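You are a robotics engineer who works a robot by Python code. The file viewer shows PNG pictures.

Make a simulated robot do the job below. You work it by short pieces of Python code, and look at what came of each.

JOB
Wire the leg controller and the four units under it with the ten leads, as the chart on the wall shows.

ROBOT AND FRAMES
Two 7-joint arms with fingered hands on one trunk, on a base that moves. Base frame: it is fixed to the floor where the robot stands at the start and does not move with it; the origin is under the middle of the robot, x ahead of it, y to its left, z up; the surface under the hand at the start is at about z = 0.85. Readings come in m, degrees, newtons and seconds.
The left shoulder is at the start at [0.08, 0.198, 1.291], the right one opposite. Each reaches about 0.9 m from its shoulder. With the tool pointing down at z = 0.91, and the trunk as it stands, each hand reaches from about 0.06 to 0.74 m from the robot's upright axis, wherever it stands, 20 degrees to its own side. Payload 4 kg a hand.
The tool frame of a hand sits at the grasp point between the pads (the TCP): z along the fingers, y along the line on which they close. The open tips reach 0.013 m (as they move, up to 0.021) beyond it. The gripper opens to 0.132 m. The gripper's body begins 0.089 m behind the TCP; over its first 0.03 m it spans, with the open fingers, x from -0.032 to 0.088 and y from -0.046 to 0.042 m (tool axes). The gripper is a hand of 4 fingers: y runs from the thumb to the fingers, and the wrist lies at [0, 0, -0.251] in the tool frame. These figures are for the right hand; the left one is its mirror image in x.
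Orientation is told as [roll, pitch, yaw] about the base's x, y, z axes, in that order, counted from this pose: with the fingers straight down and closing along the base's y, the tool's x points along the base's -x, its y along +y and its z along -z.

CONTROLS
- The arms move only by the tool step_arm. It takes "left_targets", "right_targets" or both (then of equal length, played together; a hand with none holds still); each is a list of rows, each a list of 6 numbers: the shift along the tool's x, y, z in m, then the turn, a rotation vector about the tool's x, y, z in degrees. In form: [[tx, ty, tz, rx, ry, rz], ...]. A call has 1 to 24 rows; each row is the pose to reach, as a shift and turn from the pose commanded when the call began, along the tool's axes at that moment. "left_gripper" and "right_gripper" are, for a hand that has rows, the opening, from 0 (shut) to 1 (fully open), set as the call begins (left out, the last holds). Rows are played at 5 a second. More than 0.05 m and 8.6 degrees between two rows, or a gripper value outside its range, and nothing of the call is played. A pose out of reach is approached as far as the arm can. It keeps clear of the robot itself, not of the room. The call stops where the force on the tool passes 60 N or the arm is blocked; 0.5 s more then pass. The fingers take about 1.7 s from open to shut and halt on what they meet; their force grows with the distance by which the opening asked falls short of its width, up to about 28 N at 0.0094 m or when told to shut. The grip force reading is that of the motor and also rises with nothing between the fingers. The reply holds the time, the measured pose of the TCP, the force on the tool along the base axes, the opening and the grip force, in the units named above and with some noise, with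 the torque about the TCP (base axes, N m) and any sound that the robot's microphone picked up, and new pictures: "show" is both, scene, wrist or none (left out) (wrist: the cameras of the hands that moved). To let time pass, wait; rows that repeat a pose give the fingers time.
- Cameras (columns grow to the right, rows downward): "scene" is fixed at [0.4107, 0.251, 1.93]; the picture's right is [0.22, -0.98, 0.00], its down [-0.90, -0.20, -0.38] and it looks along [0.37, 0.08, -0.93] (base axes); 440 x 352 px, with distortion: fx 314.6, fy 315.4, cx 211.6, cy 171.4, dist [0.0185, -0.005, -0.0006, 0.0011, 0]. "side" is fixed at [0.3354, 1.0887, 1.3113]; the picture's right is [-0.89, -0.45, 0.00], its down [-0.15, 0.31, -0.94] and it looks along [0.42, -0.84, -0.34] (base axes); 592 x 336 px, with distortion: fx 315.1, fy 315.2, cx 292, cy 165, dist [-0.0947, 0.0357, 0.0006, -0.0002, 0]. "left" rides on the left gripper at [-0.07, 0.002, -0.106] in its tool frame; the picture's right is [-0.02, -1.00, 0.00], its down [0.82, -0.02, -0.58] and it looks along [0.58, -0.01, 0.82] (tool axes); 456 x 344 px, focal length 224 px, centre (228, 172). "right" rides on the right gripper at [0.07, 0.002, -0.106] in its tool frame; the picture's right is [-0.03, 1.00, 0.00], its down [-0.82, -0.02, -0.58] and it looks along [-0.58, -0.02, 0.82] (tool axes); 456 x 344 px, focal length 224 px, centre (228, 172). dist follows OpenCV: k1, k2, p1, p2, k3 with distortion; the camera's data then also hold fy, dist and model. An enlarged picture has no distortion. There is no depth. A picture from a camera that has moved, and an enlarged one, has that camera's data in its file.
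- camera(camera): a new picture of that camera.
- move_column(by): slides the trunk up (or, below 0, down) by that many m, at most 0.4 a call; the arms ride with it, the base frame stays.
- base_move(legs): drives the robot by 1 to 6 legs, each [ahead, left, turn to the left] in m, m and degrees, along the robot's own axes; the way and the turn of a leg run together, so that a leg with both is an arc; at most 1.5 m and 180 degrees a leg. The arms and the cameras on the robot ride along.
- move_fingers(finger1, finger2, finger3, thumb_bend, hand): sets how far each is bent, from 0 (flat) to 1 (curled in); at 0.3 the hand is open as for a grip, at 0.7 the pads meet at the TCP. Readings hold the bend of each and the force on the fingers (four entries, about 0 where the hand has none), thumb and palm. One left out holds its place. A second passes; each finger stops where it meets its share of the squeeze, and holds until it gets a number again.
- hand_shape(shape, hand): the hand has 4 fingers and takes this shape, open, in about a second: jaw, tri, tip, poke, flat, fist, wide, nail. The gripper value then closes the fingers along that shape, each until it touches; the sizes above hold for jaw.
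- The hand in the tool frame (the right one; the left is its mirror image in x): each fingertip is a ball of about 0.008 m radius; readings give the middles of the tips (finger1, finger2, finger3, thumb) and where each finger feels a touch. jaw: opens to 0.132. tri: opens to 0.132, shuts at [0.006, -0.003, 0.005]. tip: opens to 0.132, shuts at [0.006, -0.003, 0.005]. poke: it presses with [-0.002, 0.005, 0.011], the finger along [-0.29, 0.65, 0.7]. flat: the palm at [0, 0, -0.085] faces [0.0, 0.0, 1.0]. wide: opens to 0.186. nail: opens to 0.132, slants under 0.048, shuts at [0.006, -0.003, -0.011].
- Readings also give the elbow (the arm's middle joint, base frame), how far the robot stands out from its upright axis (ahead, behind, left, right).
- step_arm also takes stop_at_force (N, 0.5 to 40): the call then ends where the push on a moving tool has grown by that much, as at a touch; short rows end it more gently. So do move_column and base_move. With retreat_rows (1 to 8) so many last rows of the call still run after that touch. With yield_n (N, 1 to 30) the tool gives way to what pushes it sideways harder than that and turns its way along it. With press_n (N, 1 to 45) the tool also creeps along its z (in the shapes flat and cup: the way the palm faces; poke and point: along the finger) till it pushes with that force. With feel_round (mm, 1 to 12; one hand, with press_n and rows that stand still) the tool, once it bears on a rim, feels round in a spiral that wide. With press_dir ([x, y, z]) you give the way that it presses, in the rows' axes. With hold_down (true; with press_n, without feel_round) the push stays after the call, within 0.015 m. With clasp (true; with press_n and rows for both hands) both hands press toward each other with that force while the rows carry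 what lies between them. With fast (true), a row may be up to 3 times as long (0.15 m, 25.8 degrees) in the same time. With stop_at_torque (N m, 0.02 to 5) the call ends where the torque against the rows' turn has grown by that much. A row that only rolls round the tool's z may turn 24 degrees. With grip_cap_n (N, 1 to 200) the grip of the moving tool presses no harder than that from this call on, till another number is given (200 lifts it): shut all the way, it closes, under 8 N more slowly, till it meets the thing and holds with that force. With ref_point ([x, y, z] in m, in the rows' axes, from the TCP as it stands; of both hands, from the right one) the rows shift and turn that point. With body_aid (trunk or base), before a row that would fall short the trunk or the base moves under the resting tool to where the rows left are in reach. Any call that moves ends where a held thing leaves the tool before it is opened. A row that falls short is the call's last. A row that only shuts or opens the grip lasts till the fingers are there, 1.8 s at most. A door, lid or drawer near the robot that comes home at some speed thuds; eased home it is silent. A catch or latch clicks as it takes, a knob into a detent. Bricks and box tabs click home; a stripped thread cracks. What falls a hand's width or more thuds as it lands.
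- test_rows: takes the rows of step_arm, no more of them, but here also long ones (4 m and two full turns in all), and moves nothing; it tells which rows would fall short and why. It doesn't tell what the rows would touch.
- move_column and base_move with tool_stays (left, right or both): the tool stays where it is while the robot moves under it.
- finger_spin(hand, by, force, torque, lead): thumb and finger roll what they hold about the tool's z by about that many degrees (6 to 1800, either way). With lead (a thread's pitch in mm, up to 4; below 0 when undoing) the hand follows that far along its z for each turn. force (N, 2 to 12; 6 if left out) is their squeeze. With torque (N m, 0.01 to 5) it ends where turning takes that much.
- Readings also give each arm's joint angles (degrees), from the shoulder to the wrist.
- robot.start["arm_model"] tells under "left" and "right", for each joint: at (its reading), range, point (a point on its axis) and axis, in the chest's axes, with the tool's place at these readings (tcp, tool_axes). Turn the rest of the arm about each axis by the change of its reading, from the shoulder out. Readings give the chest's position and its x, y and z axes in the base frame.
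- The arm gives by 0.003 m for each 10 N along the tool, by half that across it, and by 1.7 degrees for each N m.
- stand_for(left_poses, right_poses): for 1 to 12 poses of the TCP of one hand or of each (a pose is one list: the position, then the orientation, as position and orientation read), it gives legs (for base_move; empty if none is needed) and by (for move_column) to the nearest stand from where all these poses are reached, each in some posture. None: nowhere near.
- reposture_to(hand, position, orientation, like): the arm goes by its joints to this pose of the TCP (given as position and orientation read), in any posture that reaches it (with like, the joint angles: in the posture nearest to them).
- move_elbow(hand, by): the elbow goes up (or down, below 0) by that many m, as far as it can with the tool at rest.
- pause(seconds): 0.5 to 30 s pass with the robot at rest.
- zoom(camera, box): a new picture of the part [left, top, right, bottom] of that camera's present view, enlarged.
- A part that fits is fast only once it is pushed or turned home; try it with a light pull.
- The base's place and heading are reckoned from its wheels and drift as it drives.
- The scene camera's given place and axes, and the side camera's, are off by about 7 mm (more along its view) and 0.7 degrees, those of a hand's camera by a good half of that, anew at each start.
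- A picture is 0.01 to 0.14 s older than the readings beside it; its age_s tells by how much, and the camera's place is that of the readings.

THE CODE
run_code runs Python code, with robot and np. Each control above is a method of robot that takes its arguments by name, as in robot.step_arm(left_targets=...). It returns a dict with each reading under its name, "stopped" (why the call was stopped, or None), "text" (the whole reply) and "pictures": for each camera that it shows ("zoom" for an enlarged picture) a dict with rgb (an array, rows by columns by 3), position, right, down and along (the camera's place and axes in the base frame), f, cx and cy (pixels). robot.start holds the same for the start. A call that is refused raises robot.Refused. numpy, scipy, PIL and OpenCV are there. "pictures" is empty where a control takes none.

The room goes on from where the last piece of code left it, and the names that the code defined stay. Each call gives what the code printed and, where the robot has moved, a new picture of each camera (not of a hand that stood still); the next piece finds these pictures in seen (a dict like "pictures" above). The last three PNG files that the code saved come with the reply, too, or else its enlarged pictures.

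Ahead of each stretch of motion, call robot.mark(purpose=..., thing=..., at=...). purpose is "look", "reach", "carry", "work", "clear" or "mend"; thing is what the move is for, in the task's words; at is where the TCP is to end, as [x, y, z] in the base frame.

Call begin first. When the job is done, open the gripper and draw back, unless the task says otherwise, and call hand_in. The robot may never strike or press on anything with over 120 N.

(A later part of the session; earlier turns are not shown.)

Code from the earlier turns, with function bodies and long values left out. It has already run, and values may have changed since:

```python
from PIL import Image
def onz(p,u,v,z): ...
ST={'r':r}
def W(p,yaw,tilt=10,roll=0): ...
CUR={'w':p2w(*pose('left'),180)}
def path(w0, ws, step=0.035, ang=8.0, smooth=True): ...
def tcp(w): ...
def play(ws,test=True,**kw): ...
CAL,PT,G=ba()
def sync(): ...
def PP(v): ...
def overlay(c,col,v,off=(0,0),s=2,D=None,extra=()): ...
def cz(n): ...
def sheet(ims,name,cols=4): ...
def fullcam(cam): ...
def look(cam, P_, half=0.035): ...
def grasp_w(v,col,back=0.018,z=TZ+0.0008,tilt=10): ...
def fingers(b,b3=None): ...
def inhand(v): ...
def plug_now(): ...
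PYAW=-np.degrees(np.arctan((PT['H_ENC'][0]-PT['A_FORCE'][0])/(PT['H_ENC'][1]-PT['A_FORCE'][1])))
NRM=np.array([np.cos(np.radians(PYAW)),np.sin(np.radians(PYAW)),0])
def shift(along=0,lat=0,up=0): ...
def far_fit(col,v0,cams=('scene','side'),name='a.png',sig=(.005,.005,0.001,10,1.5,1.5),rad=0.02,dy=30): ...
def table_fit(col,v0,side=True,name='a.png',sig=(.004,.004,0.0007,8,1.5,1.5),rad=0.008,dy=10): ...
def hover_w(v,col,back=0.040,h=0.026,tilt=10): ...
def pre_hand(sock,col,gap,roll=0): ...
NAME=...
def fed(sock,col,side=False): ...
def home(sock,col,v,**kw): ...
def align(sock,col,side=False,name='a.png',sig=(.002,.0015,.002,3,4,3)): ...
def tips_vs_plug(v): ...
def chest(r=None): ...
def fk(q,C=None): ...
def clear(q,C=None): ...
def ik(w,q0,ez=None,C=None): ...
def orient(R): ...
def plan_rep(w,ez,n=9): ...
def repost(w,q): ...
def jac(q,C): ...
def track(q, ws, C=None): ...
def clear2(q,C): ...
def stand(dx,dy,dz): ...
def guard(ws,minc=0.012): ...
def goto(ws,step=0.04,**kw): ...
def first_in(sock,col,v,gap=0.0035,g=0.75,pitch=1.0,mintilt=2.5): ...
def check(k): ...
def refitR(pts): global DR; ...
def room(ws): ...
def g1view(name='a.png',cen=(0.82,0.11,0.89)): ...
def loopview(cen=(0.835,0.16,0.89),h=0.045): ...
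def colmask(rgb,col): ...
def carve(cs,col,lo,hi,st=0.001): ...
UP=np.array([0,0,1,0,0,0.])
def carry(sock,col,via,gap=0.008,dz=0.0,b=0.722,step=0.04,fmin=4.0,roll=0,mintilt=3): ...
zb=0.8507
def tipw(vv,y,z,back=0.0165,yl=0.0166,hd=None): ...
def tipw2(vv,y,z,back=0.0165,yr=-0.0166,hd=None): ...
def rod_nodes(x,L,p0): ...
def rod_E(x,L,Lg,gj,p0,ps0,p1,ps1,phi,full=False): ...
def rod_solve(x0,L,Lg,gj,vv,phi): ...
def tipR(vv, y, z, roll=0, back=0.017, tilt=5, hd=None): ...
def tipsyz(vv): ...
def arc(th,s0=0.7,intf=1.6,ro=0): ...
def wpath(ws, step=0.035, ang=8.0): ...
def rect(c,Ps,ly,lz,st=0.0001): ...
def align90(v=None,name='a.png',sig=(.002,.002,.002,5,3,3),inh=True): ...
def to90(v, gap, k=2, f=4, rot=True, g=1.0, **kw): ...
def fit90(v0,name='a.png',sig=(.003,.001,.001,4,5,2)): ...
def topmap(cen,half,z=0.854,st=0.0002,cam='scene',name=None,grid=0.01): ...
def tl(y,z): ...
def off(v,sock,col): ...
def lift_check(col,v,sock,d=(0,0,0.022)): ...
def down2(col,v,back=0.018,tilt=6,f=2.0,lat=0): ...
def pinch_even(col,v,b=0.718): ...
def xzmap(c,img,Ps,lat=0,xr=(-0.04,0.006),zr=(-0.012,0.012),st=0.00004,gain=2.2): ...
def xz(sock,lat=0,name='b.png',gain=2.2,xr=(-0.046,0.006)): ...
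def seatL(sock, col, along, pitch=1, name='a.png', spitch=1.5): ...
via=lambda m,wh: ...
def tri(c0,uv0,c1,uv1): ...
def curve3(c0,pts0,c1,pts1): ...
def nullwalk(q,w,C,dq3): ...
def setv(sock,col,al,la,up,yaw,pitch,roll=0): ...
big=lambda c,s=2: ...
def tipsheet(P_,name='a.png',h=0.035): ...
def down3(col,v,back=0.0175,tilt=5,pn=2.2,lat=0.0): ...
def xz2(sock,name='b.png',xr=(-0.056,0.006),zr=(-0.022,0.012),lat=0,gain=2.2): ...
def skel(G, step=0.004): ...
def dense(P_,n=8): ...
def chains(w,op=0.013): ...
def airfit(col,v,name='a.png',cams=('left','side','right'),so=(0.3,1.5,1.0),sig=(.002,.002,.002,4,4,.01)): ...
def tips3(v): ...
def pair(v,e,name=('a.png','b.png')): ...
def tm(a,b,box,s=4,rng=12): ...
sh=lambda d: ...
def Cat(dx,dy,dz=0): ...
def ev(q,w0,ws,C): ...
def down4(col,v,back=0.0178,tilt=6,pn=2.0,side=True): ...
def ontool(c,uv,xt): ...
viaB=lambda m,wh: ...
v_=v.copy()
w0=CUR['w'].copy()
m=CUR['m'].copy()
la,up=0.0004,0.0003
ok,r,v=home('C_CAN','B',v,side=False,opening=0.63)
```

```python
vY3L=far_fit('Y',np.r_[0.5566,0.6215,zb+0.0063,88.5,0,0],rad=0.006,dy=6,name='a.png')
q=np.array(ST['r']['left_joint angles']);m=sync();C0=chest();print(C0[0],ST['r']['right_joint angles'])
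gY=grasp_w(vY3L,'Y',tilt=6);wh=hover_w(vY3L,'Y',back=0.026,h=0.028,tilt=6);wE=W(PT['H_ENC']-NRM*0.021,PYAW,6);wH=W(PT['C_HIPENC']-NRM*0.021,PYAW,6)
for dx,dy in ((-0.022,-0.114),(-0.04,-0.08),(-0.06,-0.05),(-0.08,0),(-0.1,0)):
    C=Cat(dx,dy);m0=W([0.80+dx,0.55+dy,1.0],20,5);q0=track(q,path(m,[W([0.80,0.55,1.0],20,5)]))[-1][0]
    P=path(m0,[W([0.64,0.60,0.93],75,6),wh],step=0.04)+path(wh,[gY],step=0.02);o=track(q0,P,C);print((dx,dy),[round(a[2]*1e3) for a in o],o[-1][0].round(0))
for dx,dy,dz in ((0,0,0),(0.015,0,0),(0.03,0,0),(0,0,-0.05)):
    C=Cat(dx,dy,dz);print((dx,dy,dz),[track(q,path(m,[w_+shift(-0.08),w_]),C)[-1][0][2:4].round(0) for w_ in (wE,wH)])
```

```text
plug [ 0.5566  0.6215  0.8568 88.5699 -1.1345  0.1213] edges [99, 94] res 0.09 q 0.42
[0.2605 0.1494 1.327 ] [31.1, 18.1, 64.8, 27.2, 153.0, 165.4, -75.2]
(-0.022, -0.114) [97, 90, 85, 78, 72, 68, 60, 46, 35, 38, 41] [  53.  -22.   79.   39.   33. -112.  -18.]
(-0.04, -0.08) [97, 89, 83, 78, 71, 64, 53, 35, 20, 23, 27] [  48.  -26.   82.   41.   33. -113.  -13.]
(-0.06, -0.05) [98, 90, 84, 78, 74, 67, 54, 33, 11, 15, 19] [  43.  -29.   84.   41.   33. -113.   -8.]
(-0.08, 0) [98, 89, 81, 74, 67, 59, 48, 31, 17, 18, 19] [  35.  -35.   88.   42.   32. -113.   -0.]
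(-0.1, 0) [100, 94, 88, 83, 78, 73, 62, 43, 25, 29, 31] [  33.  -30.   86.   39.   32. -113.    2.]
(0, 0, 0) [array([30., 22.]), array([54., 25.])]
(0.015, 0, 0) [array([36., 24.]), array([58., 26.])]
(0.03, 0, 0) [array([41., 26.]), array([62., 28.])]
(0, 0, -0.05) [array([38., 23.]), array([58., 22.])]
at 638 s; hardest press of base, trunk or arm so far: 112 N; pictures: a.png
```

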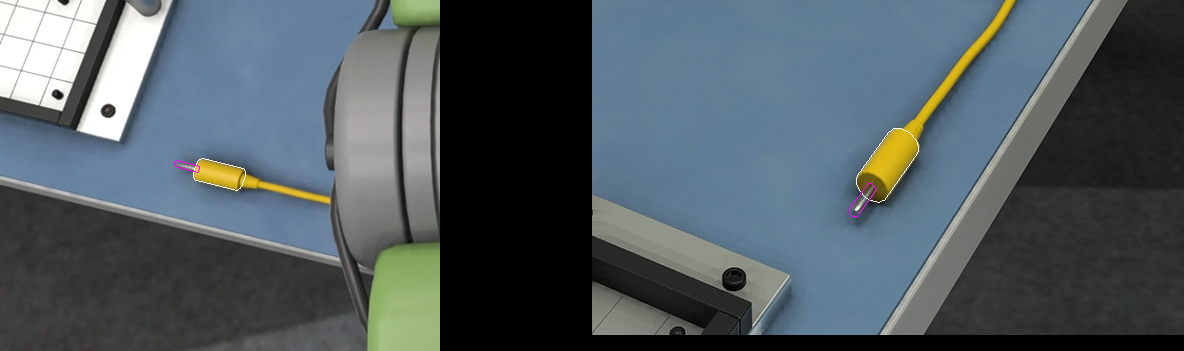

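```python
m=sync();robot.mark(purpose='clear',thing='blue plug in CONTROLLER CAN',at=tcp(W([0.78,0.53,1.0],25,5)))
fingers(0.662);m=sync()
r=goto([m+[-0.012,0,0.028,0,0,0],W([0.78,0.53,1.0],25,5)],step=0.04)
robot.mark(purpose='reach',thing='yellow lead plug for HIP ENC',at=tcp(gY))
r=robot.base_move(legs=[[-0.021,-0.114,0]],tool_stays='both');ST['r']=r;print(r['stopped'],r['robot x, y, heading'],r['right_position'],r['left_joint angles']);print(sync())
r=goto([W([0.64,0.595,0.93],75,6),wh],step=0.04);print(r['left_contact_force'],r['left_fingertips'][1:3],clear2(np.array(r['left_joint angles']),chest()))
v=table_fit('Y',vY3L,rad=0.005,dy=5);print(v,inhand(v))
```

```text
column room min 84 mm at row 4/4, end q [  21.   -8.   90.   30.   51. -136.  -36.] max err 0.0
None [0.2353, 0.0411, 0.9] [0.8227, -0.1313, 1.0734] [32.7, 15.0, 68.6, 26.5, 49.9, -133.0, -49.1]
[ 0.7786  0.5368  0.9967 25.155   4.8772 -0.0973]
column room min 34 mm at row 9/9, end q [  52.  -24.   82.   43.   37. -119.  -14.] max err 0.0
[0.3, -0.3, 0.1] [[0.0184, 0.0155, 0.0046], [0.0183, -0.0153, 0.0042]] 0.03254403316032212
plug [ 0.556   0.621   0.857  89.1242  0.1734  0.1467] edges [92, 93] res 0.17 offs [-1.2  0.4]
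[ 0.556   0.621   0.857  89.1242  0.1734  0.1467] (array([ 0.026 , -0.0012, -0.0307]), np.float64(0.7421680474493542))
at 647 s; hardest press of base, trunk or arm so far: 112 N; pictures: scene, right, left, side, a.png
```

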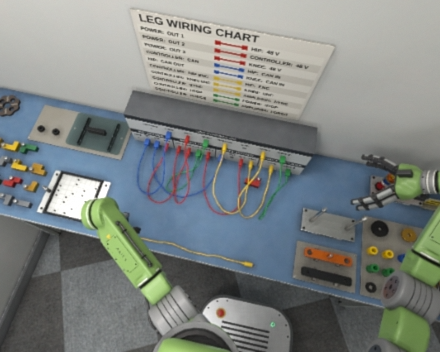

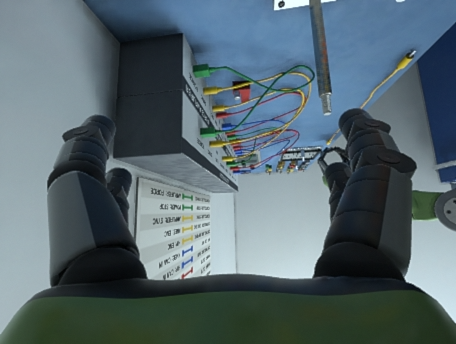

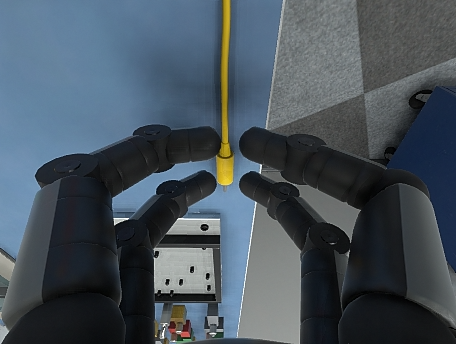

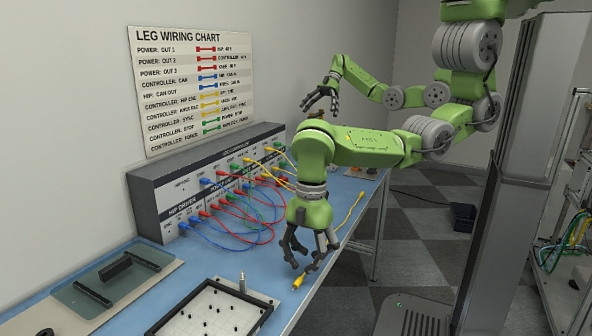

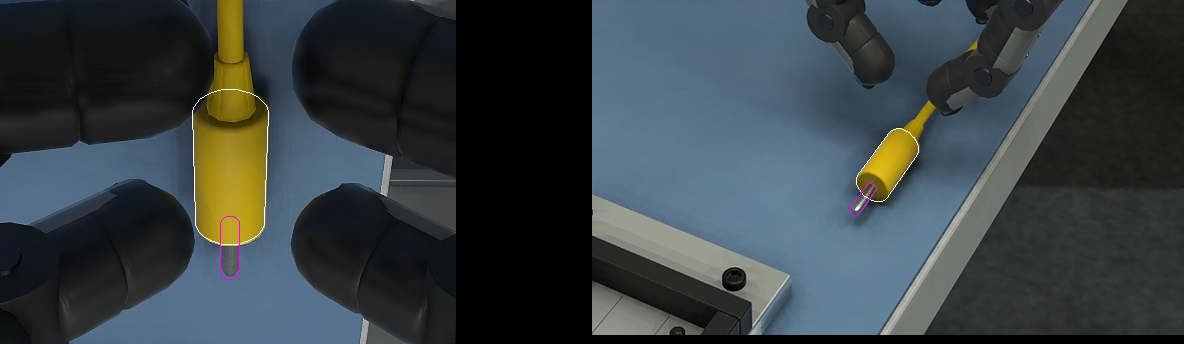

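```python
wg=grasp_w(v,'Y',back=0.018,tilt=5.5);m=sync();P=path(m,[wg+UP*0.013,wg+UP*0.006],step=0.014)+[wg+UP*0.0035];guard(P)
r=play(P,test=False);print(CUR['m'],r['left_contact_force'],r['left_finger forces'])
v=table_fit('Y',v,rad=0,sig=(.002,.002,0.0007,5,3,1.5));print(v,inhand(v));tipsyz(v)
```

```text
column room min 38 mm at row 1/3, end q [  52.  -21.   78.   41.   34. -114.  -17.] max err 0.0
[ 0.557   0.6038  0.8629 89.3421  5.8362 -0.159 ] [0.2, 0.1, 0.1] [0.0, 0.1, 0.0, 0.0, 0.0, 0.0]
plug [ 0.5559  0.6207  0.8569 89.1199  0.9991  0.1941] edges [88, 78] res 0.29 offs [-2.4  0.2]
[ 0.5559  0.6207  0.8569 89.1199  0.9991  0.1941] (array([ 0.0169,  0.0013, -0.006 ]), np.float64(-0.22211908730452024))
right tip back 16.4 y -16.9 z 12.7
left tip back 16.7 y 13.9 z 13.0
at 648 s; hardest press of base, trunk or arm so far: 112 N; pictures: scene, left, side, a.png
```

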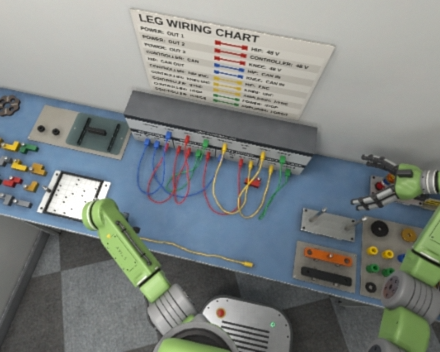

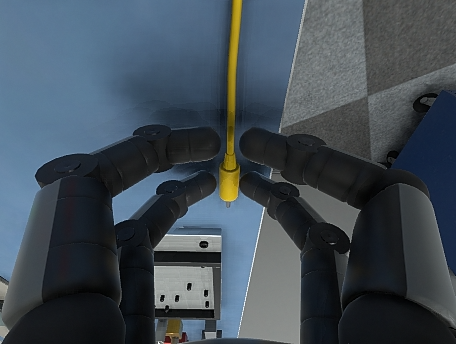

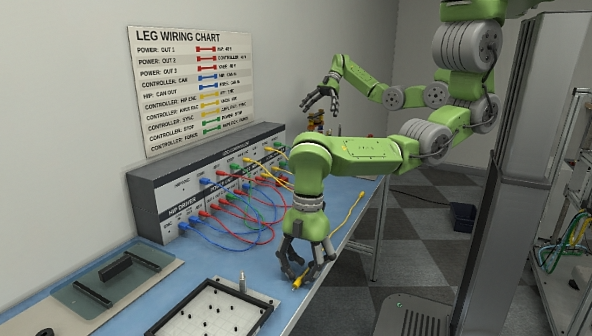

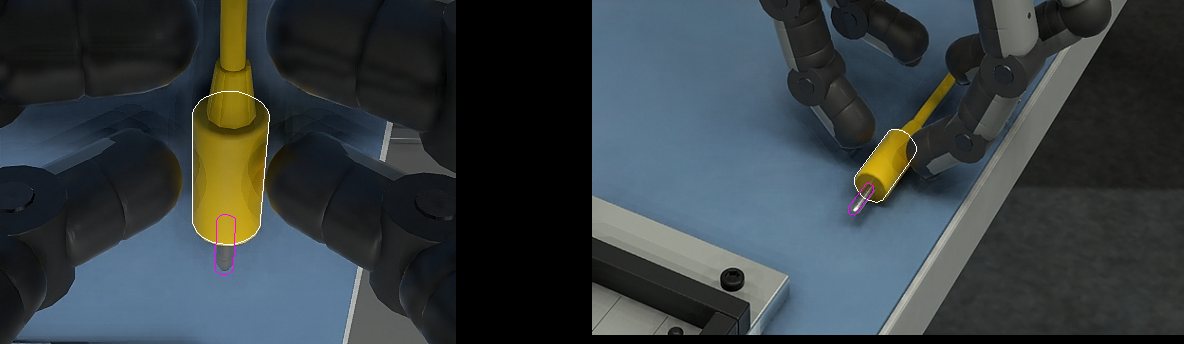

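```python
w0=CUR['w'].copy();a=np.radians(v[3]);u=np.array([np.cos(a),np.sin(a),0]);n=np.array([-np.sin(a),np.cos(a),0])
w1=w0+np.r_[-u*0.0003+n*0.0006+[0,0,-0.0022],0,0,0]
r=play([w1,w1,w1],test=False,press_n=1.5);print(r['left_contact_force'],r.get('left_mean force'),r['left_finger forces'],r.get('left_touch'),CUR['m']);sync()
v=table_fit('Y',v,rad=0,sig=(.002,.002,0.0007,5,3,1.5));print(v,inhand(v));tipsyz(v)
```

```text
[-0.2, -0.2, 0.0] [0.2, 0.43, -0.47] [0.0, 0.1, 0.0, 0.0, 0.0, 0.0] None [ 0.5562  0.6034  0.8606 89.2808  5.7571 -0.1557]
plug [ 0.555   0.6215  0.8575 89.0567  1.9185  0.4685] edges [86, 70] res 0.26 offs [-3.6 -1.2]
[ 0.555   0.6215  0.8575 89.0567  1.9185  0.4685] (array([ 0.0181,  0.0015, -0.0031]), np.float64(-0.2241069223328509))
right tip back 17.7 y -17.0 z 10.4
left tip back 17.9 y 13.8 z 10.7
at 649 s; hardest press of base, trunk or arm so far: 112 N; pictures: scene, left, side, a.png
```

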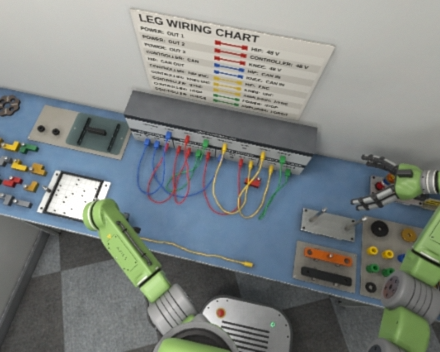

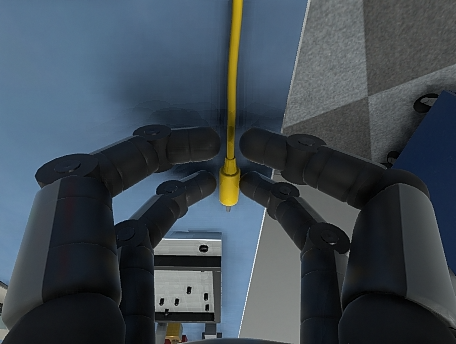

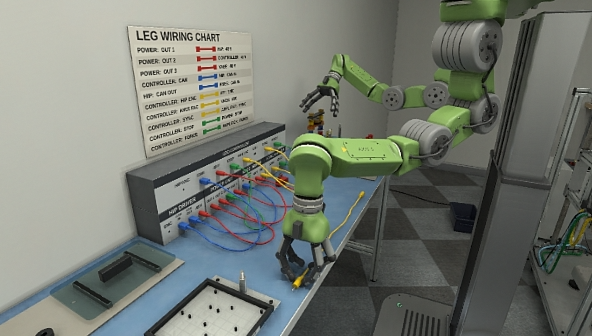

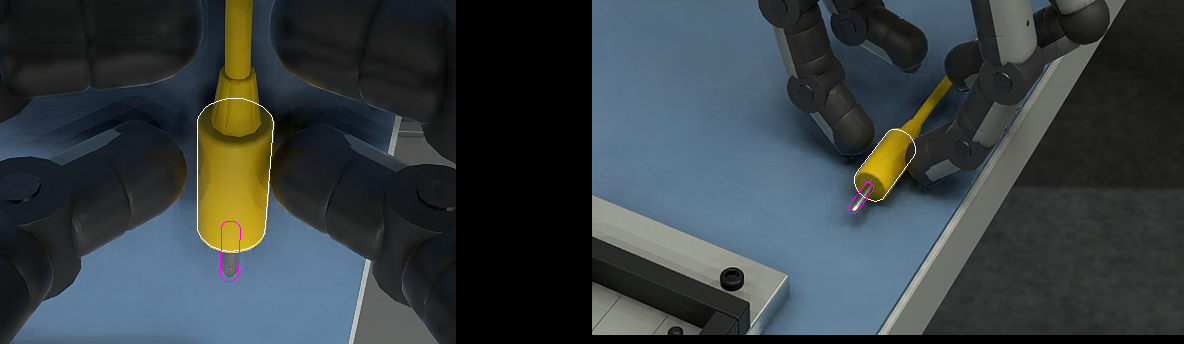

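```python
w0=CUR['w'].copy();w1=w0+np.r_[n*0.0008+[0,0,-0.0004],0,0,0]
r=play([w1,w1,w1],test=False,press_n=2.0);print(r['left_contact_force'],r.get('left_mean force'),r['left_finger forces'],r.get('left_touch'),CUR['m']);sync()
v=table_fit('Y',v,rad=0,sig=(.002,.002,0.0007,5,3,1.5));print(v,inhand(v));tipsyz(v)
```

```text
[0.5, -1.6, 4.4] [-0.54, -0.51, 2.72] [0.0, 1.3, 2.7, 0.1, 0.0, 0.0] [None, [0.0141, 0.0127, 0.014], [0.014, -0.0132, 0.0141], None] [ 0.5575  0.6038  0.8597 89.2628  5.9684 -0.2643]
plug [ 0.5572  0.6214  0.8575 89.1139  1.5195  0.5628] edges [82, 72] res 0.32 offs [1.5 1.4]
[ 0.5572  0.6214  0.8575 89.1139  1.5195  0.5628] (array([ 0.0176,  0.0006, -0.0021]), np.float64(-0.14896352580819894))
right tip back 17.2 y -16.1 z 9.5
left tip back 17.5 y 13.3 z 8.8
at 650 s; hardest press of base, trunk or arm so far: 112 N; pictures: scene, side, a.png
```

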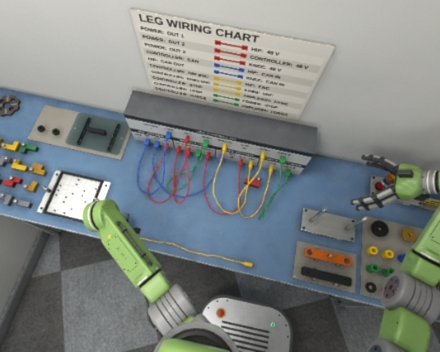

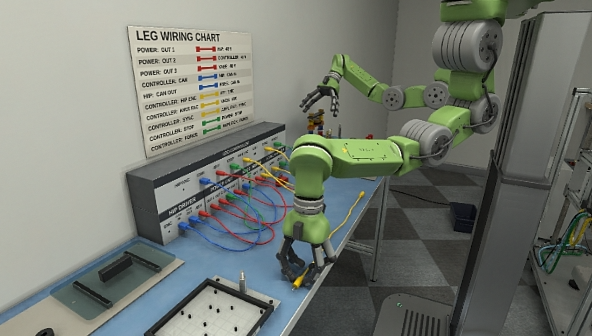

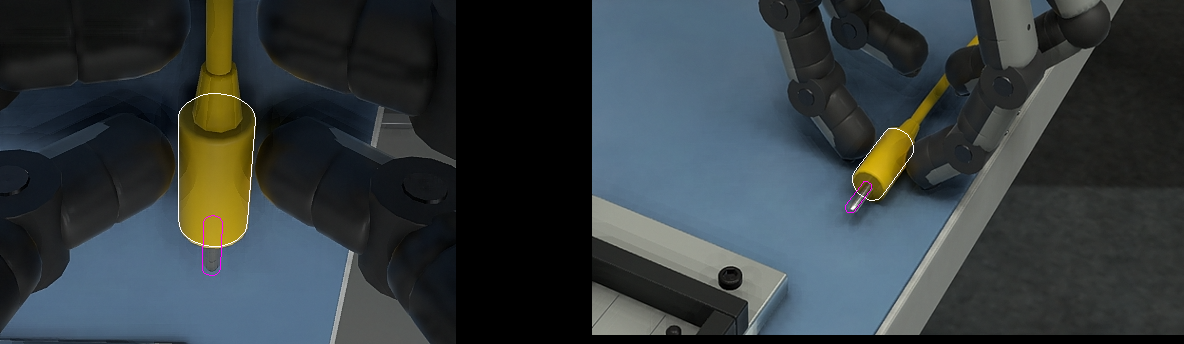

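```python
m=sync();r=play([m+UP*0.0006],test=False);print(r['left_contact_force'],r['left_finger forces'],r['stopped'])
if r['left_contact_force'][2]<3.6:
    v,ok=pinch_even('Y',v,0.72);print(ok,ST['r']['left_bend']);tipsyz(v)
```

```text
[0.5, 0.1, 2.3] [0.1, 0.0, 2.1, 0.0, 0.1, 0.0] None
pinch [0.0, 7.0, 8.2, 0.0, 0.0, 0.0] [[0.018, 0.0093, 0.0063], [0.0175, -0.0117, 0.0059]] [-0.6, -0.3, 3.9]
plug [ 0.5534  0.6213  0.8576 89.5352  2.6254  1.2031] edges [49, 67] res 0.25 offs [-3.  -0.8]
inhand (array([ 0.0168,  0.0017, -0.0016]), np.float64(0.20879716086341205))
[None, [0.0177, 0.0046, 0.0069], [0.0182, -0.0079, 0.0085], None]
True [0.73, 0.68, 0.67, 0.55]
right tip back 16.7 y -10.9 z 7.2
left tip back 17.2 y 10.1 z 7.5
at 651 s; hardest press of base, trunk or arm so far: 112 N; pictures: scene, side, b.png
```

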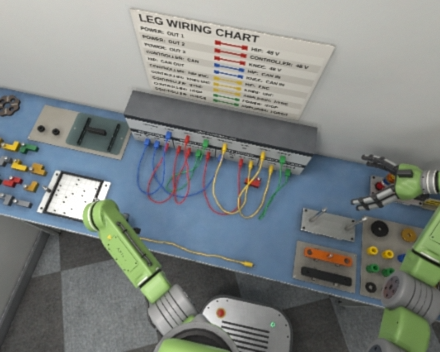

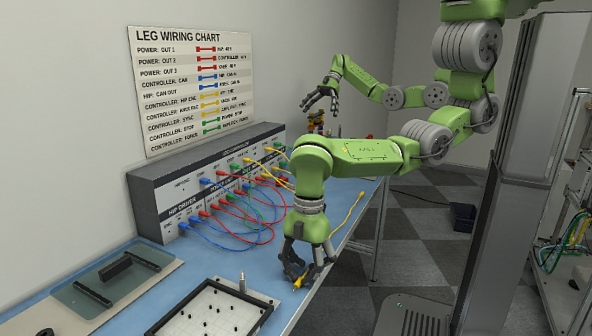

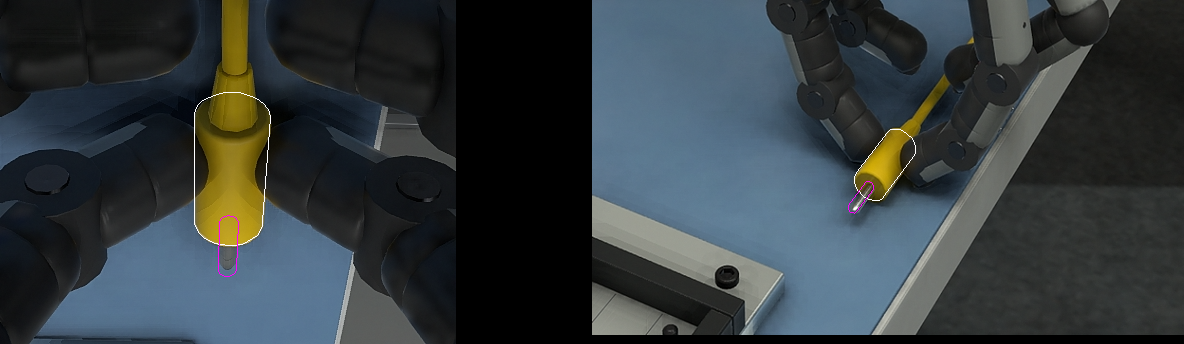

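```python
v[5]=0
r=lift_check('Y',v,'H_ENC',d=(0.02,-0.002,0.022))
v1=plug_now();c0=look('left',v1[:3]-0.01*PP(v1)[1][:,0],0.03);overlay(c0,'Y',v1,(0,0),1).save('a.png')
```

```text
column room min 40 mm at row 1/2, end q [  50.  -19.   80.   39.   35. -116.  -13.] max err 0.1
lifted [0.0, -0.5, -0.6] [6.0, 6.2] [[0.018, 0.0093, 0.0063], [0.0178, -0.0133, 0.0054]] [None, [0.0173, 0.0058, 0.0082], [0.0177, -0.0071, 0.0074], None]
at 652 s; hardest press of base, trunk or arm so far: 112 N; pictures: scene, left, side, a.png
```

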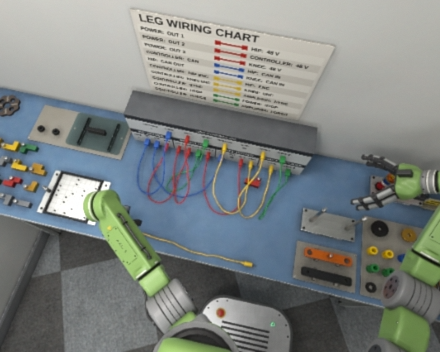

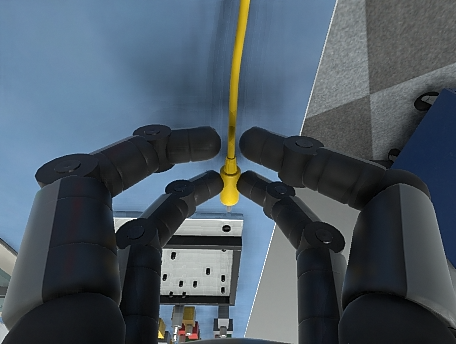

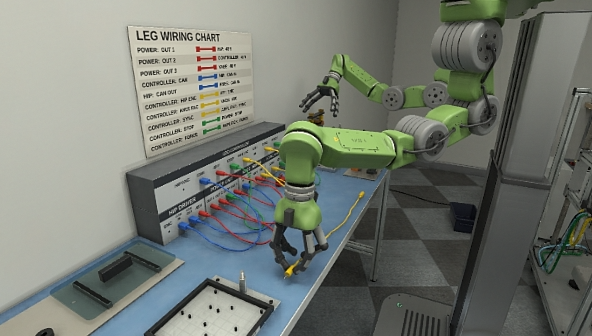

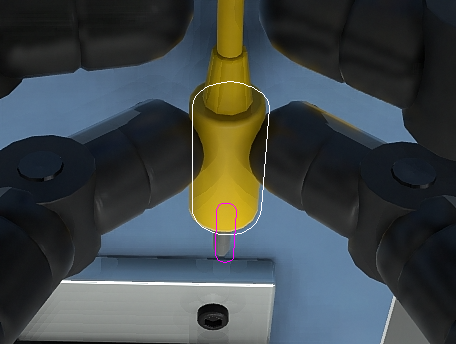

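```python
m=sync();ft0=np.array(ST['r']['left_fingertips'])[1:3].mean(0)
r=goto([W([0.64,0.592,0.895],65,6),W([0.735,0.60,0.9],22,6)],step=0.033);print(r['left_contact_force'],r['left_finger forces'][1:3],r['left_joint angles'],r.get('left_touch'))
if not r['stopped']:
    r=robot.base_move(legs=[[0.024,0.112,0]],tool_stays='both');ST['r']=r;print(r['stopped'],r['robot x, y, heading'],r['right_position'],r['right_joint angles'],r['left_finger forces'][1:3],r.get('left_touch'),r['left_joint angles']);print(sync())
    refitR([PT[k] for k in('A_SYNC','C_48','H_IN','C_HIPENC')])
    im,px_=topmap((0.72,0.40),0.26,st=0.0006,name='b.png',grid=0.04)
```

```text
column room min 49 mm at row 1/9, end q [  41.   14.   56.   29.   40. -115.  -72.] max err 0.0
[0.4, -0.1, -0.8] [6.0, 6.0] [41.6, 12.2, 57.6, 29.5, 40.3, -114.7, -72.5] [None, [0.0175, 0.0051, 0.007], [0.0177, -0.0069, 0.0074], None]
stopped in leg 1: the held thing left the tool; the commanded pose is now the measured one [0.234, 0.056, 0.8] [0.8205, -0.1328, 1.0729] [20.3, 14.7, 53.7, 50.7, 161.3, 159.1, -54.4] [0.0, 0.0] None [40.5, 7.5, 61.2, 31.5, 40.7, -115.8, -70.5]
[ 0.7331  0.598   0.8959 22.0917  5.9944 -0.0227]
right view: shift px [-0.2 -0.4] n 3043 corr 0.98
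right view: shift px [-0.1 -0.1] n 3019 corr 0.85
right view: shift px [-0.1 -0.2] n 1833 corr 0.88
right view: shift px [-0.1  0.1] n 2663 corr 0.76
[ 0.0004 -0.005   0.0085 -0.0004  0.0103  0.0155] [0.0001 0.0002 0.0001 0.0001 0.0001 0.0001]
at 657 s; hardest press of base, trunk or arm so far: 112 N; pictures: scene, left, side, b.png
```

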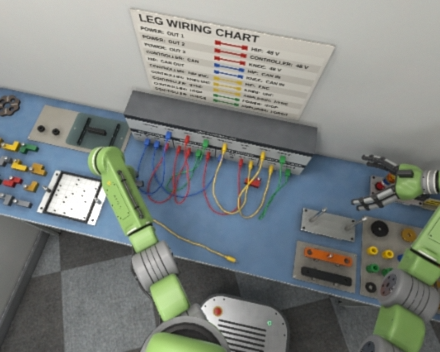

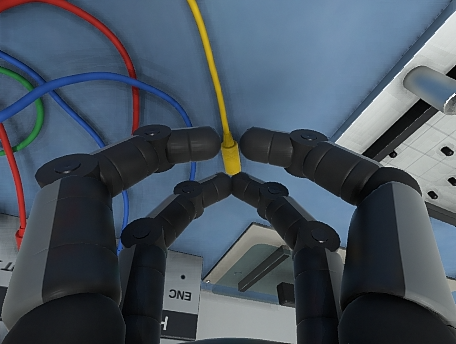

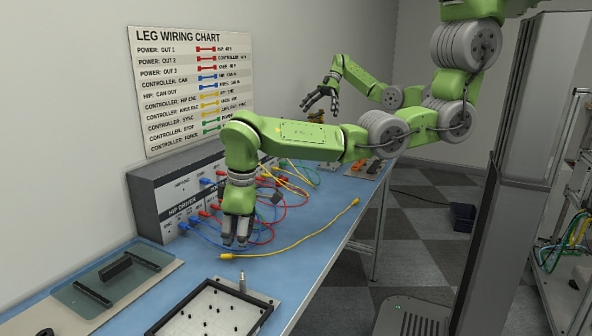

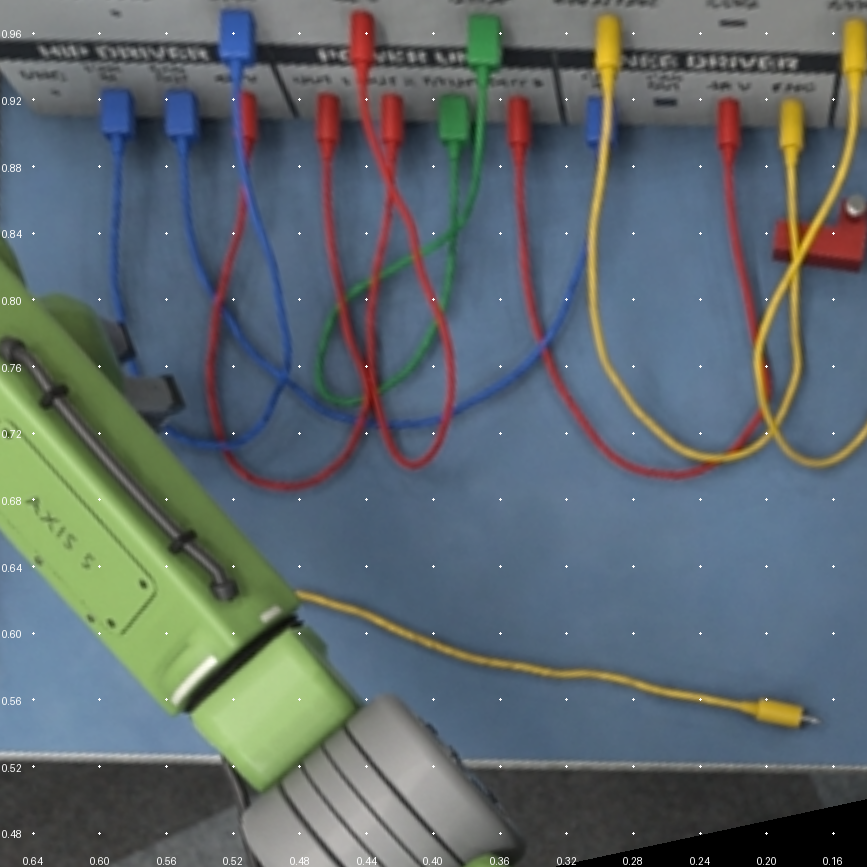

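```python
robot.mark(purpose='mend',thing='yellow lead plug for HIP ENC',at=tcp(W([0.735,0.61,0.86],30,6)))
r=robot.base_move(legs=[[0.02,0.094,0]],tool_stays='both');ST['r']=r;print(r['stopped'],r['robot x, y, heading'],r['right_position'],r['right_joint angles'],r['left_joint angles']);print(sync(),clear2(np.array(r['left_joint angles']),chest()))
refitR([PT[k] for k in('A_SYNC','C_48','H_IN','C_HIPENC')])
r=fingers(0.662);print(r['left_fingertips'][1:3])
c1=look('side',np.array([0.73,0.61,0.857]),0.05);G=carve([c1],'Y',(0.68,0.56,0.8572),(0.80,0.67,0.8573));print(G.mean(0),G[:,0].max(),G[G[:,0].argmax()])
c0=fullcam('left');sheet([Image.fromarray(c['rgb']) for c in (c0,c1)],'b.png')
```

```text
None [0.2595, 0.15, 0.5] [0.8215, -0.1314, 1.0725] [30.9, 17.0, 66.0, 27.0, 153.2, 165.2, -74.7] [32.6, -15.0, 76.5, 41.9, 42.4, -120.2, -60.1]
[ 0.7317  0.5993  0.8976 22.0824  6.0545 -0.1746] 0.06580210521335583
right view: shift px [-0.1 -0.1] n 3029 corr 0.98
right view: shift px [-0. -0.] n 3001 corr 0.88
right view: shift px [-0.1 -0.2] n 1797 corr 0.9
right view: shift px [-0. -0.] n 2639 corr 0.76
[ 0.0005 -0.0043  0.0086 -0.0001  0.0103  0.0155] [0.0001 0.0002 0.0001 0.0001 0.0004 0.    ]
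[[0.0172, 0.0154, 0.0048], [0.0177, -0.015, 0.0046]]
[0.7262 0.5952 0.8572] 0.7600000000000001 [0.76   0.602  0.8572]
at 661 s; hardest press of base, trunk or arm so far: 112 N; pictures: scene, side, b.png
```

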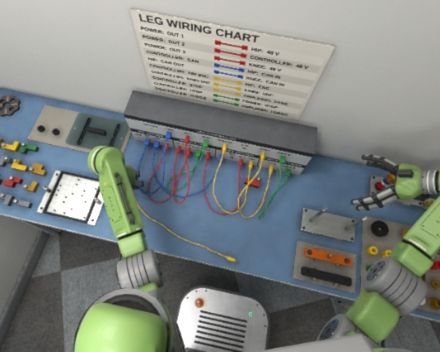

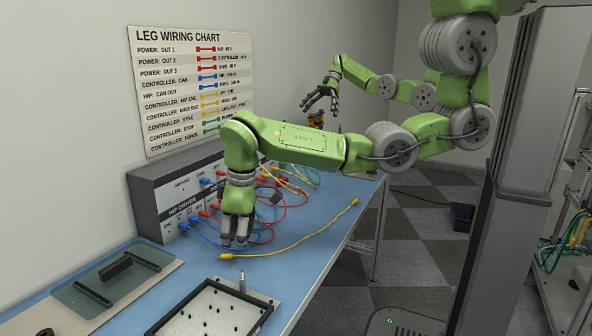

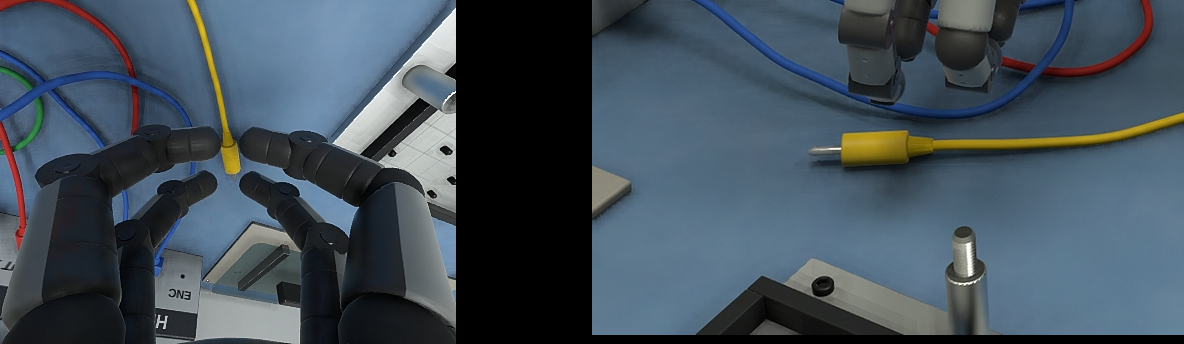

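```python
f_=onz(c1,252,149,0.8573);b_=onz(c1,316,147,0.8573);d=f_-b_;v0=np.r_[f_,np.degrees(np.arctan2(d[1],d[0])),0,0];print(v0)
v=table_fit('Y',v0,rad=0.006,dy=8,name='b.png');print(v,inhand(v))
wg=grasp_w(v,'Y',back=0.018,tilt=5.5);m=sync();robot.mark(purpose='mend',thing='yellow lead plug for HIP ENC',at=tcp(wg))
P=path(m,[wg+UP*0.016,wg+UP*0.006],step=0.014)+[wg+UP*0.003];guard(P)
r=play(P,test=False);print(CUR['m'],r['left_contact_force'],r['left_finger forces'])
v=table_fit('Y',v,rad=0.002,dy=2,sig=(.002,.002,0.0007,5,3,1.5));print(v,inhand(v));tipsyz(v)
```

```text
[ 0.7529  0.6112  0.8573 29.8511  0.      0.    ]
plug [ 0.7514  0.6122  0.8576 31.6187  0.5599  0.0722] edges [78, 97] res 0.13 offs [-2.9 -1.6]
[ 0.7514  0.6122  0.8576 31.6187  0.5599  0.0722] (array([ 0.0231,  0.0048, -0.0401]), np.float64(9.536255045258002))
column room min 70 mm at row 1/4, end q [  32.  -12.   71.   39.   37. -113.  -54.] max err 0.0
[ 0.7376  0.6043  0.8639 31.7947  5.6232  0.0628] [0.5, 1.3, -0.1] [0.0, 0.1, 0.1, 0.1, 0.0, 0.0]
plug [ 0.7524  0.6124  0.8581 32.0716  1.0724  0.1521] edges [89, 44] res 0.21 offs [-0.8 -0.3]
[ 0.7524  0.6124  0.8581 32.0716  1.0724  0.1521] (array([ 0.0169, -0.0009, -0.0058]), np.float64(0.27687621383506666))
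right tip back 17.8 y -14.4 z 13.3
left tip back 17.1 y 16.0 z 13.5
at 662 s; hardest press of base, trunk or arm so far: 112 N; pictures: scene, left, side, b.png, a.png
```

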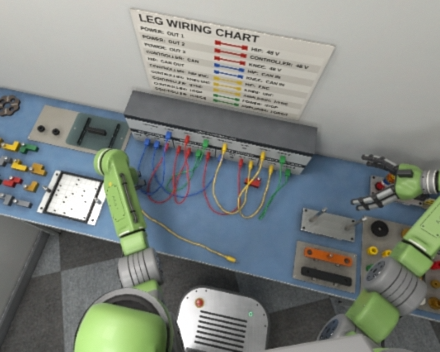

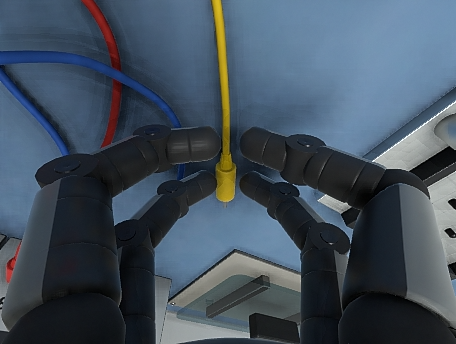

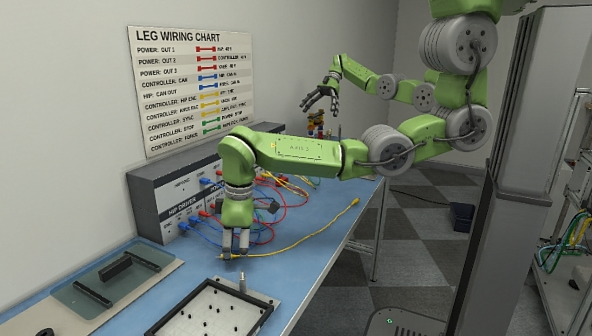

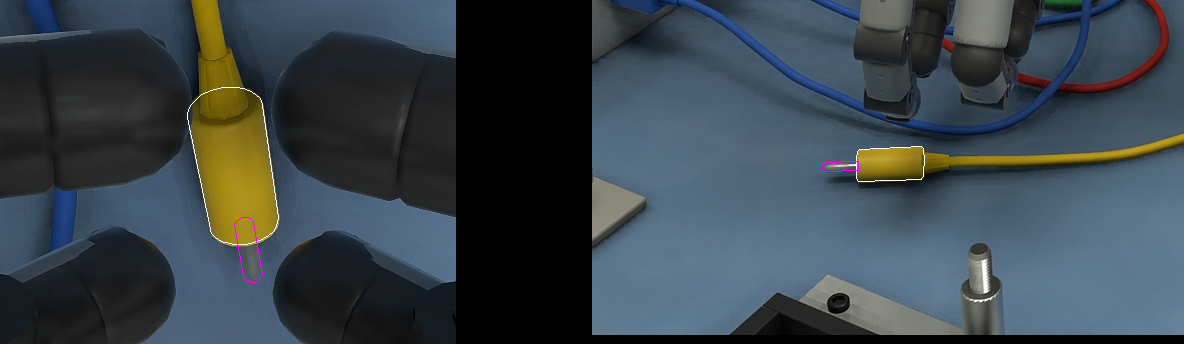

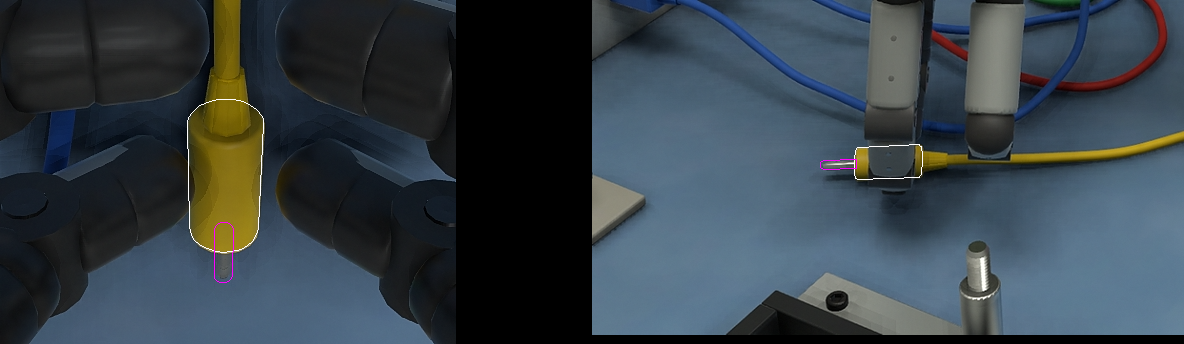

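```python
import inspect
w0=CUR['w'].copy();h=np.radians(w0[3]);n=np.array([-np.sin(h),np.cos(h),0])
w1=w0.copy();w1[:3]+=-n*0.0008;w1[2]-=0.0025
robot.mark(purpose='reach',thing='yellow lead plug for HIP encoder',at=tcp(w1))
r=play([w1]*3,test=False,press_n=2.0);print(r['text']);print(CUR['m'])
```

```text
clock: 662.8
left_position: [0.7222, 0.5946, 0.8628]
left_orientation: [0.0, 5.8, -148.4]
left_contact_force: [-0.2, -0.5, 0.5]
left_mean force: [0.02, 0.39, 0.0]
left_ft_torque: [-0.01, -0.01, 0.01]
left_opening: 0.0089
left_finger_force: 0.4
left_shape: fingers
left_bend: [0.73, 0.66, 0.66, 0.55]
left_finger forces: [0.0, 0.5, 0.7, 0.0, 0.0, 0.1]
left_fingertips: [[-0.0182, 0.0126, -0.0106], [0.0172, 0.0154, 0.0048], [0.0177, -0.015, 0.0046], [-0.0181, -0.012, -0.0109]]
left_touch: [-, [0.014, 0.0129, 0.0142], [0.0139, -0.0128, 0.0143], -]
left_joint angles: [31.6, -12.2, 70.9, 39.6, 37.1, -112.9, -53.7]
left_elbow: [0.4406, 0.4173, 1.1073]
right_position: [0.8216, -0.1318, 1.0724]
right_orientation: [0.4, -44.9, 80.2]
right_contact_force: [0.1, 0.9, -0.5]
right_mean force: [-0.26, 0.16, 0.12]
right_ft_torque: [-0.03, 0.02, 0.01]
right_opening: 0.1319
right_finger_force: 0.1
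right_shape: jaw
right_bend: [0.3, 0.3, 0.3, 0.3]
right_finger forces: [0.0, 0.0, 0.0, 0.1, 0.0, 0.0]
right_fingertips: [[0.0175, 0.0742, 0.0049], [-0.0178, 0.0743, 0.005], [-0.0172, -0.0743, 0.0049], [0.0188, -0.0741, 0.0044]]
right_joint angles: [30.9, 17.0, 66.0, 27.0, 153.2, 165.2, -74.7]
right_elbow: [0.53, -0.1581, 1.1794]
left joints allow a turn about the tool's z of: [120.0, -230.0]
trunk travel left (down, up): [-0.736, 0.104]
robot x, y, heading: [0.2595, 0.1501, 0.5]
stands out: [0.647, 0.275, 0.498, 0.528]
chest position: [0.2587, 0.1494, 1.3274]
chest axes: [[0.9999, 0.0157, -0.0023], [-0.0157, 0.9999, 0.0002], [0.0023, -0.0001, 1.0]]
hardest press of base, trunk or arm so far: 112 N
stops so far: 1
[ 0.7379  0.6036  0.8599 31.702   5.7219  0.0711]
at 663 s; hardest press of base, trunk or arm so far: 112 N; pictures: scene, left, side
```

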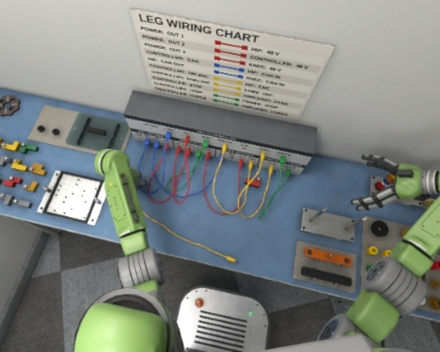

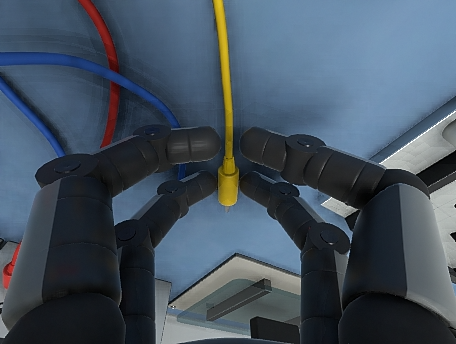

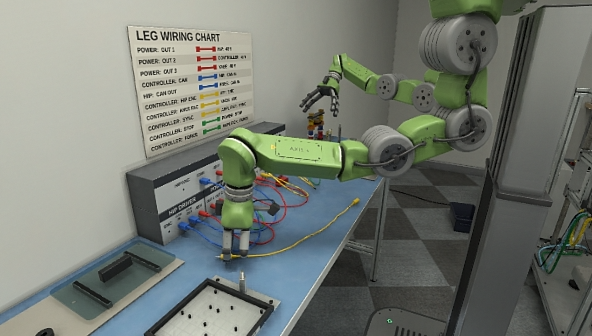

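```python
sync();v=table_fit('Y',v,rad=0,sig=(.002,.002,0.0007,5,3,1.5));print(inhand(v));tipsyz(v)
```

```text
plug [ 0.7516  0.6129  0.8581 31.8286  1.2879  0.327 ] edges [90, 43] res 0.24 offs [-1.7 -0.2]
(array([ 0.0166,  0.0007, -0.0019]), np.float64(0.12665224093743177))
right tip back 17.4 y -16.1 z 9.3
left tip back 16.9 y 14.3 z 9.6
at 663 s; hardest press of base, trunk or arm so far: 112 N; pictures: a.png
```

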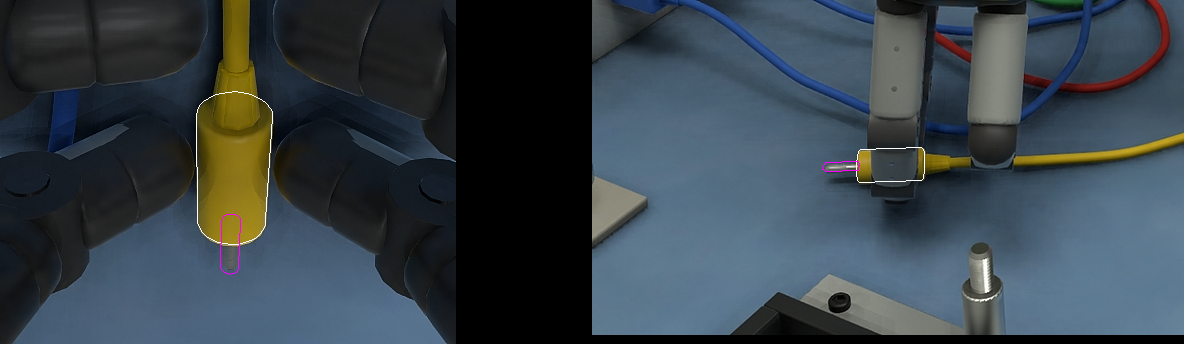

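```python
robot.mark(purpose='reach',thing='yellow lead plug for HIP encoder',at=tcp(CUR['w']))
v,ok=pinch_even('Y',v,0.72);print(ok,v)
```

```text
pinch [0.0, 6.6, 6.1, 0.1, 0.1, 0.1] [[0.0175, 0.0112, 0.0058], [0.0182, -0.0114, 0.0061]] [-0.2, -0.9, 2.1]
plug [ 0.7517  0.613   0.858  32.1006  1.1464  0.1986] edges [54, 46] res 0.23 offs [-1.6 -0.1]
inhand (array([ 0.0167,  0.0014, -0.0025]), np.float64(0.4319587538366534))
[None, [0.0177, 0.0061, 0.008], [0.0179, -0.0065, 0.0077], None]
True [ 0.7517  0.613   0.858  32.1006  1.1464  0.1986]
at 664 s; hardest press of base, trunk or arm so far: 112 N; pictures: scene, side, b.png
```

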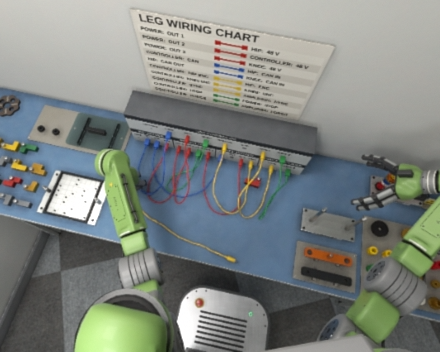

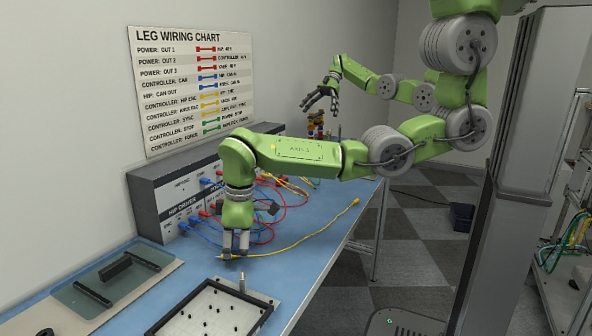

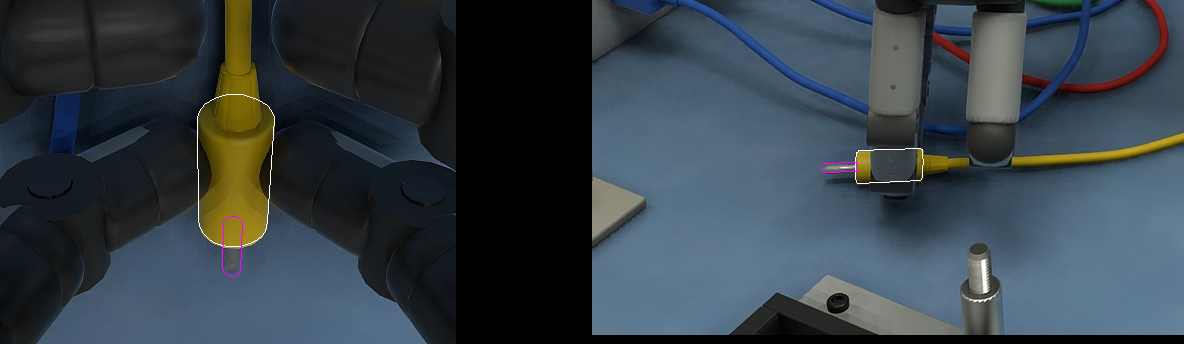

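```python
print(PYAW,NRM)
r=lift_check('Y',v,'H_ENC',(0.012,0.002,0.024))
if min(r['left_finger forces'][1:3])>3:
    wt=pre_hand('H_ENC','Y',0.008,0);print(wt)
    def via(wt):
        a=wt.copy();a[:3]-=NRM*0.045;a[2]+=0.006;a[3]=wt[3]+3
        return [a]
    v=carry('H_ENC','Y',via,gap=0.008,step=0.033,fmin=0)
```

```text
-0.8990448021523167 [ 0.9999 -0.0157  0.    ]
column room min 76 mm at row 1/2, end q [  31.   -9.   72.   37.   39. -116.  -51.] max err 0.1
lifted [-0.5, 0.0, 0.2] [5.5, 5.5] [[0.0175, 0.0112, 0.0058], [0.0182, -0.0114, 0.0061]] [None, [0.0182, 0.0055, 0.0088], [0.018, -0.0071, 0.009], None]
[ 0.8725  0.6161  0.8837 -1.331   5.8112 -0.    ]
column room min 101 mm at row 1/5, end q [  28.   32.   39.   21.   36. -105.  -87.] max err 0.2
arrived [0.0, -0.6, -0.9] [0.0, 5.5, 5.5, 0.0, 0.1, 0.0] [[0.0175, 0.0112, 0.0058], [0.0182, -0.0114, 0.0061]] [None, [0.0182, 0.0053, 0.008], [0.0175, -0.0068, 0.0079], None] [ 0.8725  0.6161  0.8837 -1.331   5.8112 -0.    ]
selfloc [-0.9, -1.17, ('sock', np.float64(-0.97))] area 1.04 e mm [ 0.4  1.7 -1.2]
sleeve -3.7 mm -> pitch 8.3
angles [-0.8  8.3 -0.1] moved in hand [-1.5  0.4  1.5] [0.3 8.5 0. ] [40, 8] 0.16 offs [ 0.1  0.3  0.  -0. ] [-0.89 -0.02]
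TIP from socket mm: along -9.2 lateral -1.9 up 4.5
at 666 s; hardest press of base, trunk or arm so far: 112 N; pictures: scene, left, side, a.png
```

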